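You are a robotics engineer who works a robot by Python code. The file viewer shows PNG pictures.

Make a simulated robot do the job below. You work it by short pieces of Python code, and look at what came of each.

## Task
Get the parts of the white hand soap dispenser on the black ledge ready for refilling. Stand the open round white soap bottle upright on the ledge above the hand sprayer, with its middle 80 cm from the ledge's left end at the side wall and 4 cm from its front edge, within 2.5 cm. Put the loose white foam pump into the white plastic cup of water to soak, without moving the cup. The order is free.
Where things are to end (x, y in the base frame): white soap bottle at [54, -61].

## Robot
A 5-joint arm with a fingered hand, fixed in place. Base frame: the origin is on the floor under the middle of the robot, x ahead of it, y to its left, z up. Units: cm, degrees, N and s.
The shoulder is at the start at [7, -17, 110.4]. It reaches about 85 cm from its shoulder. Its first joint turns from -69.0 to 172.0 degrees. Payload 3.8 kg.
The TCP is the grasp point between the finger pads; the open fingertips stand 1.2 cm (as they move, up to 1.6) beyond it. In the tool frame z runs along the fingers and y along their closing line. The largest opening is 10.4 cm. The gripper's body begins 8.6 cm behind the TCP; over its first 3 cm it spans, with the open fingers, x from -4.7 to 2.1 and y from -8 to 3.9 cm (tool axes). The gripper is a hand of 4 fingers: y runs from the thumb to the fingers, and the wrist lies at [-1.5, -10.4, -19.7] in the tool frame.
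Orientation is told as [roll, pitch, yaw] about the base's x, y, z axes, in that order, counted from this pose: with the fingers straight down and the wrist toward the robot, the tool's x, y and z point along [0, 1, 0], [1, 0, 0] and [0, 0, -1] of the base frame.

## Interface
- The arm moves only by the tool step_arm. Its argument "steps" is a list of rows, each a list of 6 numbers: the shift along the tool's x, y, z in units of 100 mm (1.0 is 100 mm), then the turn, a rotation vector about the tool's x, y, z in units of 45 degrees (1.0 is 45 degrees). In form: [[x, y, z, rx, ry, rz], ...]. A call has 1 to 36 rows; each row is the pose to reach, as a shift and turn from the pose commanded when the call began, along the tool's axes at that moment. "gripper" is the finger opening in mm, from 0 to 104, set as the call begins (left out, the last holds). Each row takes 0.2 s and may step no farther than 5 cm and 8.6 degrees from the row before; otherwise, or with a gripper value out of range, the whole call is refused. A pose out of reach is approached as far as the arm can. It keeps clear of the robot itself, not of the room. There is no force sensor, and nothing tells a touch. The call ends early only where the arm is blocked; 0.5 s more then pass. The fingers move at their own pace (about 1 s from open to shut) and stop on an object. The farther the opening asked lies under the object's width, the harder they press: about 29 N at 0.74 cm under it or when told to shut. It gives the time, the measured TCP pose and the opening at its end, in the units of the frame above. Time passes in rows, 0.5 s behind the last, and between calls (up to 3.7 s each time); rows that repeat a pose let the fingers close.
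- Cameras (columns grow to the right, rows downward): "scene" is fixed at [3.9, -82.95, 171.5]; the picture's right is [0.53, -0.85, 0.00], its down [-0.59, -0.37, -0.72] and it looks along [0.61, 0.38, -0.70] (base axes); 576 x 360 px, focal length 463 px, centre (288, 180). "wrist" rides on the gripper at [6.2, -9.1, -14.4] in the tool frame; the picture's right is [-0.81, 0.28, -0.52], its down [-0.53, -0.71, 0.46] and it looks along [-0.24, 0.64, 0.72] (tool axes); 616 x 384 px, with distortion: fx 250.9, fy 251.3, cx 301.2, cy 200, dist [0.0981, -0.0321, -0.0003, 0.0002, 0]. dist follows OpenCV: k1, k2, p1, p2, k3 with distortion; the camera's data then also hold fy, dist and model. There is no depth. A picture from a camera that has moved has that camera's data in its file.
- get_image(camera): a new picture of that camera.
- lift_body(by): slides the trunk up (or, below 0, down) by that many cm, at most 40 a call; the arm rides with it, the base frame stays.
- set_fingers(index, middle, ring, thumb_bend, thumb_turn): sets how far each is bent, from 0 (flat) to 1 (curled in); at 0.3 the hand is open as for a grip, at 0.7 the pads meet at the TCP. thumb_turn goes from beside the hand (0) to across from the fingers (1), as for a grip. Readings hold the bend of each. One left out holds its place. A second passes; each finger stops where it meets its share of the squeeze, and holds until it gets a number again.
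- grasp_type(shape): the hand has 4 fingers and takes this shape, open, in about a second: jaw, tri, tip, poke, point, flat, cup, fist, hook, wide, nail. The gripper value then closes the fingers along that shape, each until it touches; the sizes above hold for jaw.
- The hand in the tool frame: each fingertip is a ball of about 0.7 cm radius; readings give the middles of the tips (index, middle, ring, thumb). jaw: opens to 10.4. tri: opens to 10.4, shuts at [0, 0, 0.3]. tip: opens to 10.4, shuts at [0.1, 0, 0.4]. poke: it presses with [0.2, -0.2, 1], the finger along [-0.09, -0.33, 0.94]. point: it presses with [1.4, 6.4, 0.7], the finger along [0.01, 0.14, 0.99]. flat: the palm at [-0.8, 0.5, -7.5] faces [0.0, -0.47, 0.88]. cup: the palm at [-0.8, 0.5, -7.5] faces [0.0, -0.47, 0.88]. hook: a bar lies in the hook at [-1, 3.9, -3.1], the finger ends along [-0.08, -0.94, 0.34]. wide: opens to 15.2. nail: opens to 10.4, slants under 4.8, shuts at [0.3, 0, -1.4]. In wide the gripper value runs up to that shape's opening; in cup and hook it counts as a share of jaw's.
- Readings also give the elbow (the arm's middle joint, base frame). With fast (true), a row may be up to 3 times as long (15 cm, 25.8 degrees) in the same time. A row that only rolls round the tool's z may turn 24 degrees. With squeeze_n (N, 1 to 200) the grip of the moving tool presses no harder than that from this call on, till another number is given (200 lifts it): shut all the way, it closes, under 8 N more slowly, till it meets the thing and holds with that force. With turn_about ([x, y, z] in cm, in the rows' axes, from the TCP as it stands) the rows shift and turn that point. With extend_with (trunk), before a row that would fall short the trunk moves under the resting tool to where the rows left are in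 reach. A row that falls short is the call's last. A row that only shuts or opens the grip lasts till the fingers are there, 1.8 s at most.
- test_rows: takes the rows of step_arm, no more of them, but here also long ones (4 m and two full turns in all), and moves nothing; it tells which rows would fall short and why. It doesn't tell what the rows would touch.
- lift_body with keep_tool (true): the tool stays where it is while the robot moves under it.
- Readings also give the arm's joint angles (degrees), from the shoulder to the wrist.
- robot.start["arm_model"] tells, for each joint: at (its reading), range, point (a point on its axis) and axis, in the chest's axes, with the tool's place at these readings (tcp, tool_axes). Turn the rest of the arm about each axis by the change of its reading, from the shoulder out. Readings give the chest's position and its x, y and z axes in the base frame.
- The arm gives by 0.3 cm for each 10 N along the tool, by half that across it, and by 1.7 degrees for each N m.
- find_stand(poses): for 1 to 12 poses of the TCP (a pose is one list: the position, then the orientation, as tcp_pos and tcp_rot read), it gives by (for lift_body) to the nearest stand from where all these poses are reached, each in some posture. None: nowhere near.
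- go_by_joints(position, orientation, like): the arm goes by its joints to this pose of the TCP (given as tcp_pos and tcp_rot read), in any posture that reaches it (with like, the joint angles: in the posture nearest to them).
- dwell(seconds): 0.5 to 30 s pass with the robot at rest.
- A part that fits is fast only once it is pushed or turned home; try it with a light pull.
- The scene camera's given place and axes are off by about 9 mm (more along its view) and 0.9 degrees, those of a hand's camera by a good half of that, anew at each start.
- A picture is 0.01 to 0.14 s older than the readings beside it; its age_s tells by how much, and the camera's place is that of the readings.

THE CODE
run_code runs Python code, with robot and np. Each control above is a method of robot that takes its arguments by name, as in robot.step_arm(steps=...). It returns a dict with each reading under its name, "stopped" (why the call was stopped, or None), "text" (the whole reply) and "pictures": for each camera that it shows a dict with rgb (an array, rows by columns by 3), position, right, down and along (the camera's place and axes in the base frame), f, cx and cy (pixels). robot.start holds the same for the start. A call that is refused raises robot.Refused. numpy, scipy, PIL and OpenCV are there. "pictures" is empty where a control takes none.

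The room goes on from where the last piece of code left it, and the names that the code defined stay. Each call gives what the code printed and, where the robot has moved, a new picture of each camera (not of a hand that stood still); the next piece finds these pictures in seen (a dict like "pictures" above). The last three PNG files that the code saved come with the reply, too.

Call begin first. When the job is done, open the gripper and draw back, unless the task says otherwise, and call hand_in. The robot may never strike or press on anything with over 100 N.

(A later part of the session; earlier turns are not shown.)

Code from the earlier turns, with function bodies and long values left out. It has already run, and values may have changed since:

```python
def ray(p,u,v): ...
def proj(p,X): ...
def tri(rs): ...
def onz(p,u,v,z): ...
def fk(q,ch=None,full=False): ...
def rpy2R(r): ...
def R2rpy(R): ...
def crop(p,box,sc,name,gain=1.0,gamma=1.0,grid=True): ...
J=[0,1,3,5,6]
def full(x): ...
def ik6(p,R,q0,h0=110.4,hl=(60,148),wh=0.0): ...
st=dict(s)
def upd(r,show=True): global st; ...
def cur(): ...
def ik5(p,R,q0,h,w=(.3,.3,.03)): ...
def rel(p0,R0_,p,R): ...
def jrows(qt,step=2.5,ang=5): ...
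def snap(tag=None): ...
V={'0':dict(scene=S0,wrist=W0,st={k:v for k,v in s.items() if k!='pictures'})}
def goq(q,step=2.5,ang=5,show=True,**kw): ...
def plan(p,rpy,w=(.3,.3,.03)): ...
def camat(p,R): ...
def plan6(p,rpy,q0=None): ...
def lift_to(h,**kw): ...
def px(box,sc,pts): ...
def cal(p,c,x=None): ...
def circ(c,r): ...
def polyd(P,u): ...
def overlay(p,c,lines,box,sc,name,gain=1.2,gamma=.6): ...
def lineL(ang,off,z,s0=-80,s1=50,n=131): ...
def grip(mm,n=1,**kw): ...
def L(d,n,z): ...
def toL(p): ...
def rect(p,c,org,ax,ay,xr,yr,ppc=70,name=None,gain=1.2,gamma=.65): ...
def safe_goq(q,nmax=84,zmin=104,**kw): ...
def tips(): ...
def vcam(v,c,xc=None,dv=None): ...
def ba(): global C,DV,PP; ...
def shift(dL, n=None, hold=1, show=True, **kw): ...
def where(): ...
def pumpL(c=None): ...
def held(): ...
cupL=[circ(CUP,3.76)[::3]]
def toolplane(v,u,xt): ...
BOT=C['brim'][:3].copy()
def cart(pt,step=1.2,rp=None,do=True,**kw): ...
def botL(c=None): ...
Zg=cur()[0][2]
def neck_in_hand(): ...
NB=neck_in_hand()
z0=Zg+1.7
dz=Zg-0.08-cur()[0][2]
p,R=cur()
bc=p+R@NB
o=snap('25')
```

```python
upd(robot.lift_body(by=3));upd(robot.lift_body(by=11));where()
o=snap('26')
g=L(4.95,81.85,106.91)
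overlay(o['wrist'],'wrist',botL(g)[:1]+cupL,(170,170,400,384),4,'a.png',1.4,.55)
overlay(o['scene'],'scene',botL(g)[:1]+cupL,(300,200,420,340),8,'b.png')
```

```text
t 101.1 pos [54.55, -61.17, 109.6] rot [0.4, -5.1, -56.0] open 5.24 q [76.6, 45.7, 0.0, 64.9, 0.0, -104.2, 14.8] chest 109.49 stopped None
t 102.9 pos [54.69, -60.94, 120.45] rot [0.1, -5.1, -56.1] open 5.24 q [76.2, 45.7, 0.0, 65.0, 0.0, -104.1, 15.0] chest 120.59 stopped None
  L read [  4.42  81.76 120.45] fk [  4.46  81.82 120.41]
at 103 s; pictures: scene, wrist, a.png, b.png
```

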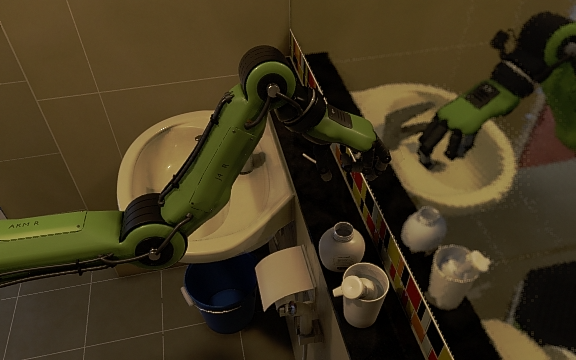

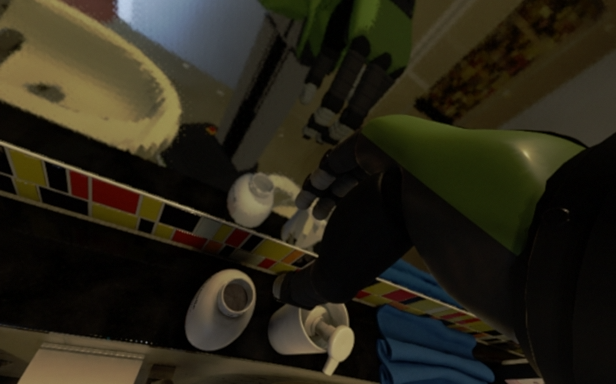

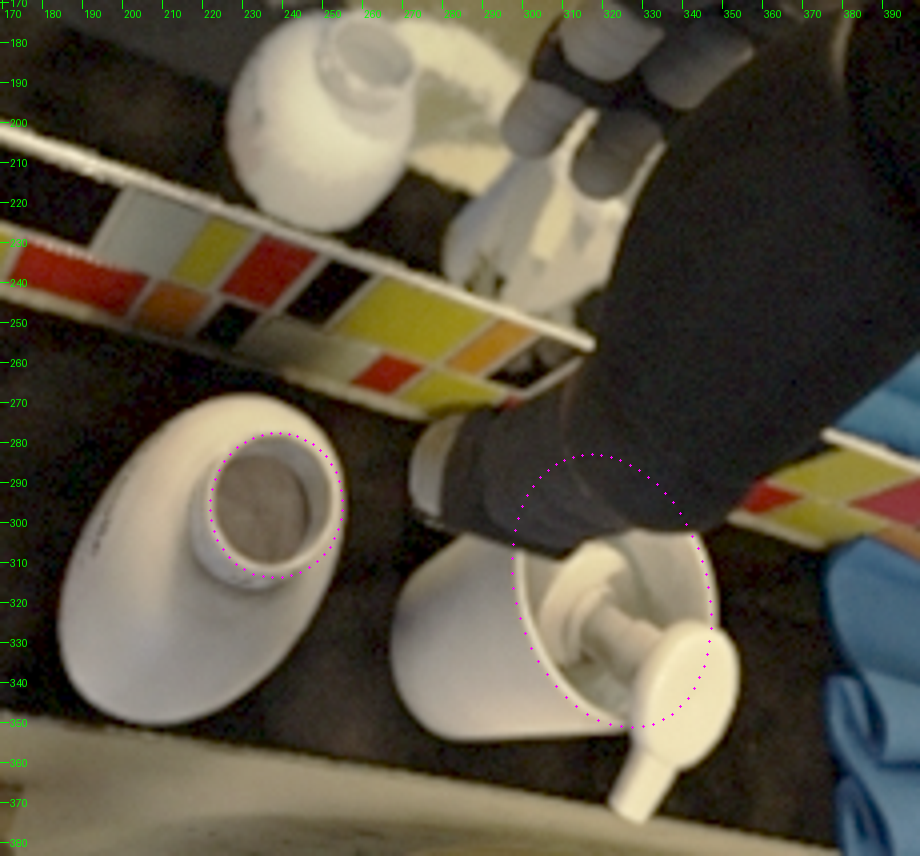

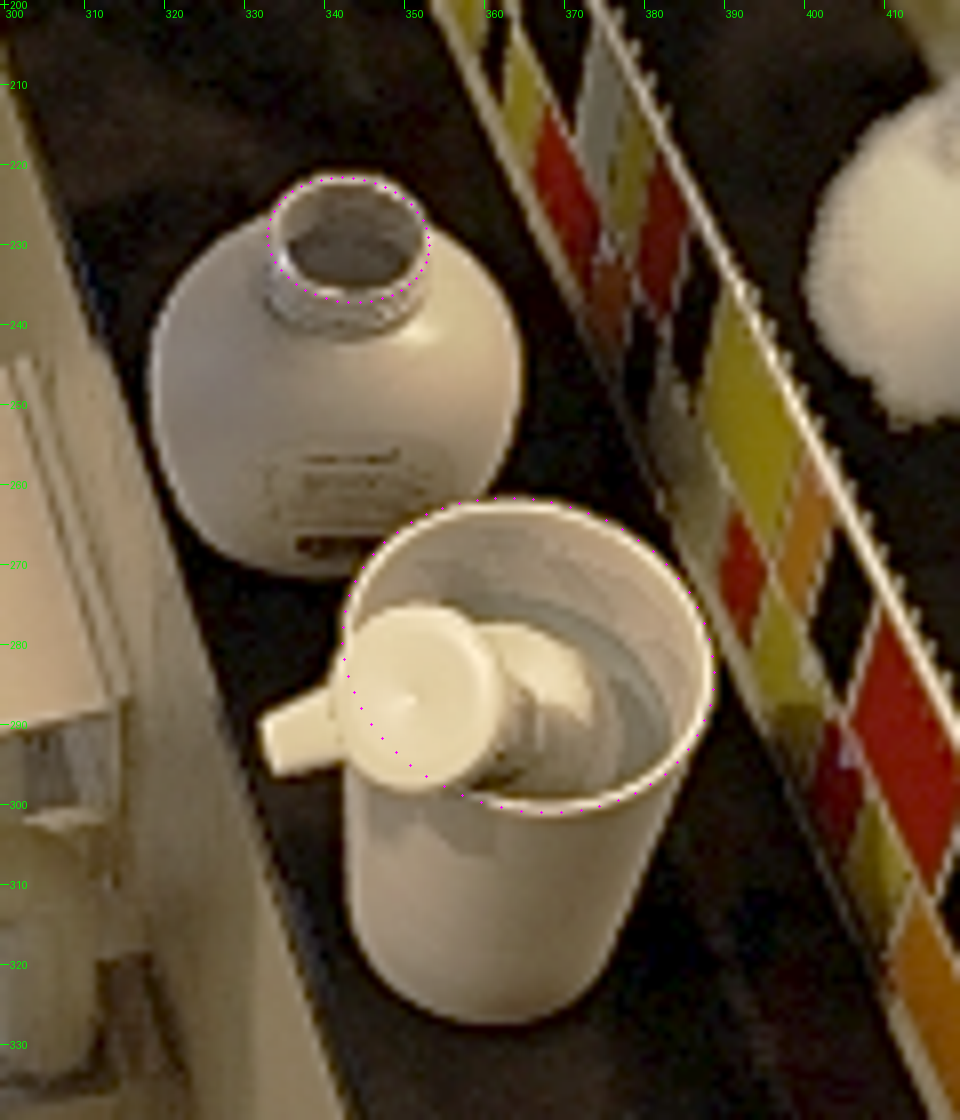

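```python
print(g)
upd(robot.lift_body(by=4))
safe_goq(np.array(V['6']['st']['joint angles']),zmin=113,nmax=83)
q,t,Rr=ik5(L(3,66,115),rpy2R([0,-45,-45]),st['joint angles'],st['chest position'][2],w=(.1,.2,.1));print(q[J],toL(t),R2rpy(Rr))
safe_goq(q,zmin=112,nmax=74)
upd(robot.grasp_type(shape='jaw'));grip(104)
upd(robot.dwell(seconds=3));where()
o=snap('27')
crop(o['wrist'],(100,130,480,384),3,'a.png',1.3,.6)
overlay(o['scene'],'scene',botL(g)[:1]+cupL+[[PP['stick']]],(220,120,460,360),4,'b.png')
```

```text
[ 54.38 -61.38 106.91]
t 104.0 pos [54.58, -60.95, 124.42] rot [0.1, -5.2, -56.1] open 5.24 q [76.2, 45.7, 0.0, 65.1, 0.0, -104.2, 15.0] chest 124.78 stopped None
path n max 82.3 z min 114.8 rows 18
t 108.1 pos [50.49, -50.61, 114.58] rot [-1.9, -43.9, -46.0] open 5.22 q [5.6, 73.0, 0.0, 125.7, 0.0, -85.2, 73.2] chest 124.78 stopped None
[  -8.91   89.13  137.7  -101.84   94.66] [  2.97  66.   115.  ] [ -3.05 -47.05 -52.1 ]
path n max 71.5 z min 114.7 rows 3
t 109.5 pos [44.37, -48.78, 115.14] rot [-3.3, -46.9, -52.2] open 5.22 q [-7.4, 87.8, 0.0, 137.7, 0.0, -102.1, 92.6] chest 124.78 stopped None
t 110.4 pos [44.38, -48.81, 115.12] rot [-3.3, -46.9, -52.1] open 9.78 q [-7.4, 87.8, 0.0, 137.7, 0.0, -102.1, 92.5] chest 124.78 stopped None
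grip 104 open 9.76 [0.31, 0.3, 0.3, 0.34, 0.97] [[0.62, 5.65, 0.49], [-1.08, 5.93, 0.35], [-2.72, 5.9, 0.03], [0.06, -5.92, 0.22]] None
t 114.4 pos [44.36, -48.85, 115.19] rot [-3.3, -46.9, -52.2] open 9.76 q [-7.5, 87.9, 0.0, 137.6, 0.0, -102.1, 92.6] chest 124.78 stopped None
  L read [  3.17  65.91 115.19] fk [  3.13  66.01 115.2 ]
at 115 s; pictures: scene, wrist, a.png, b.png
```

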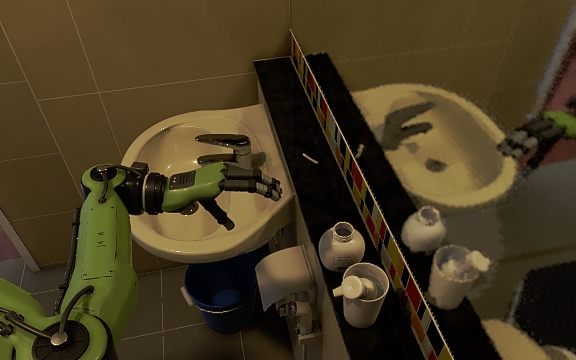

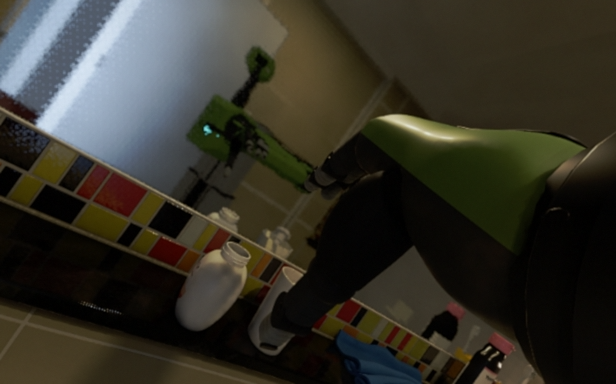

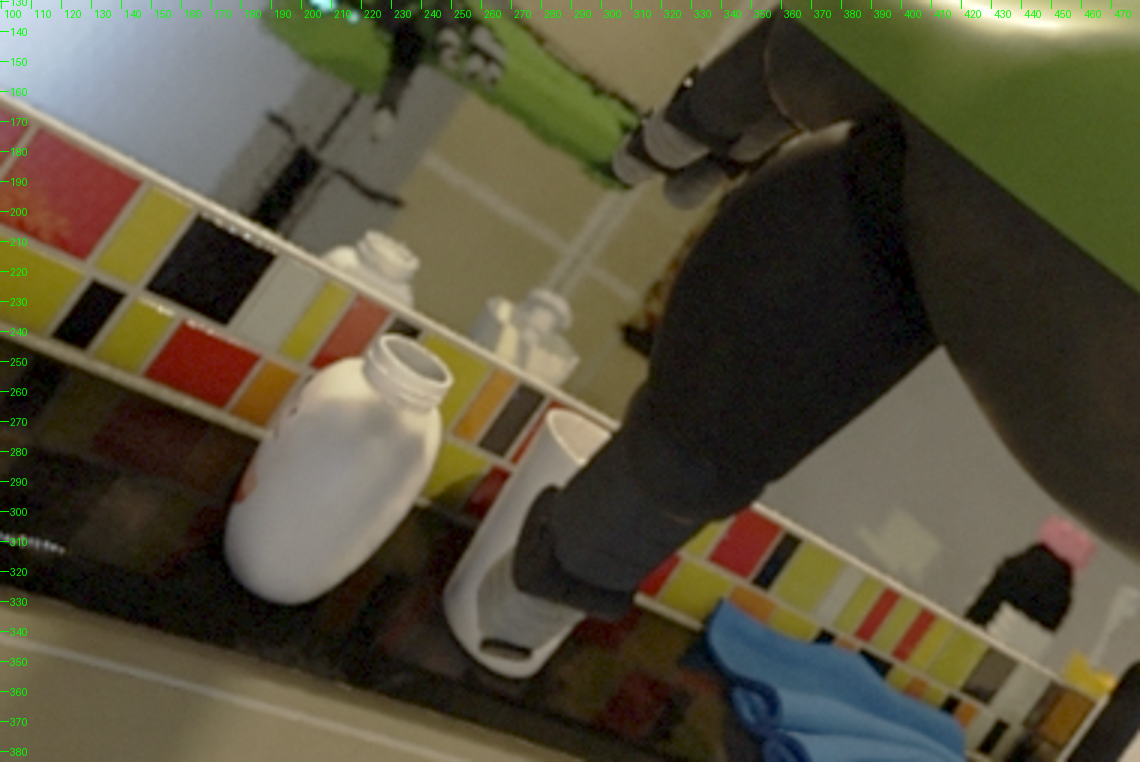

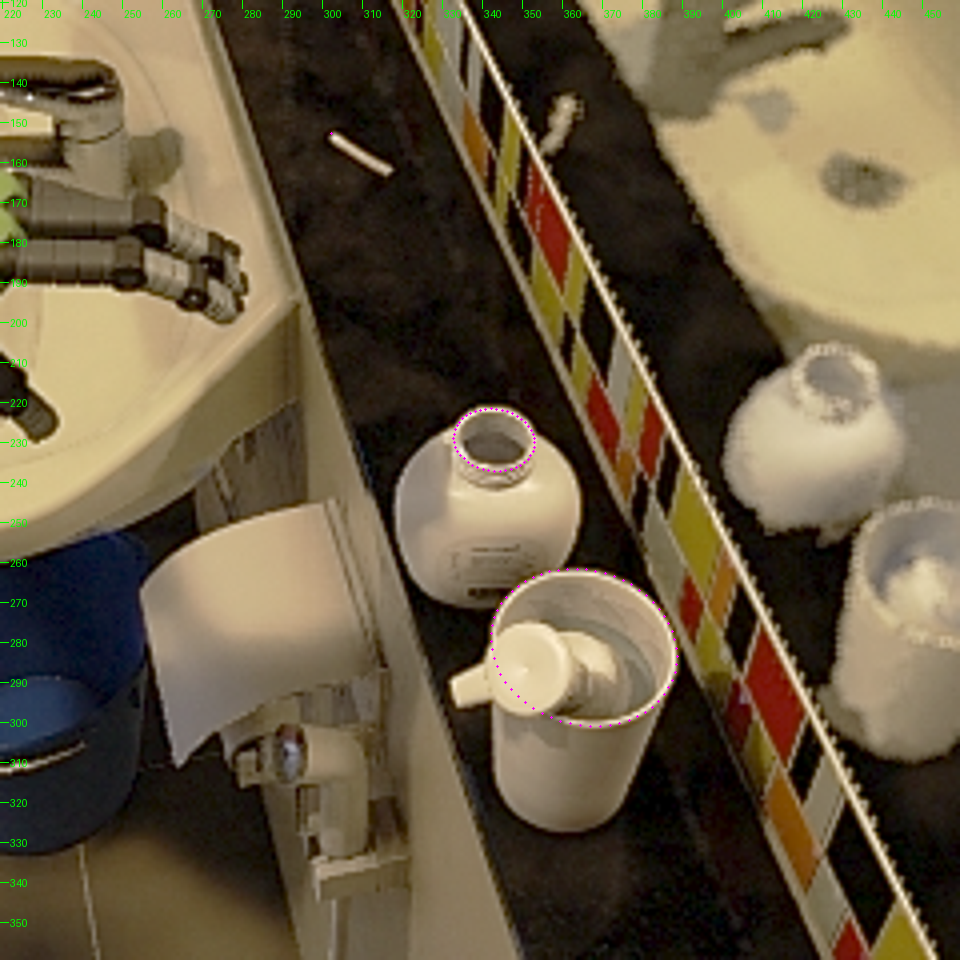

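Request:
hand_in()

```text
Handed in.
```

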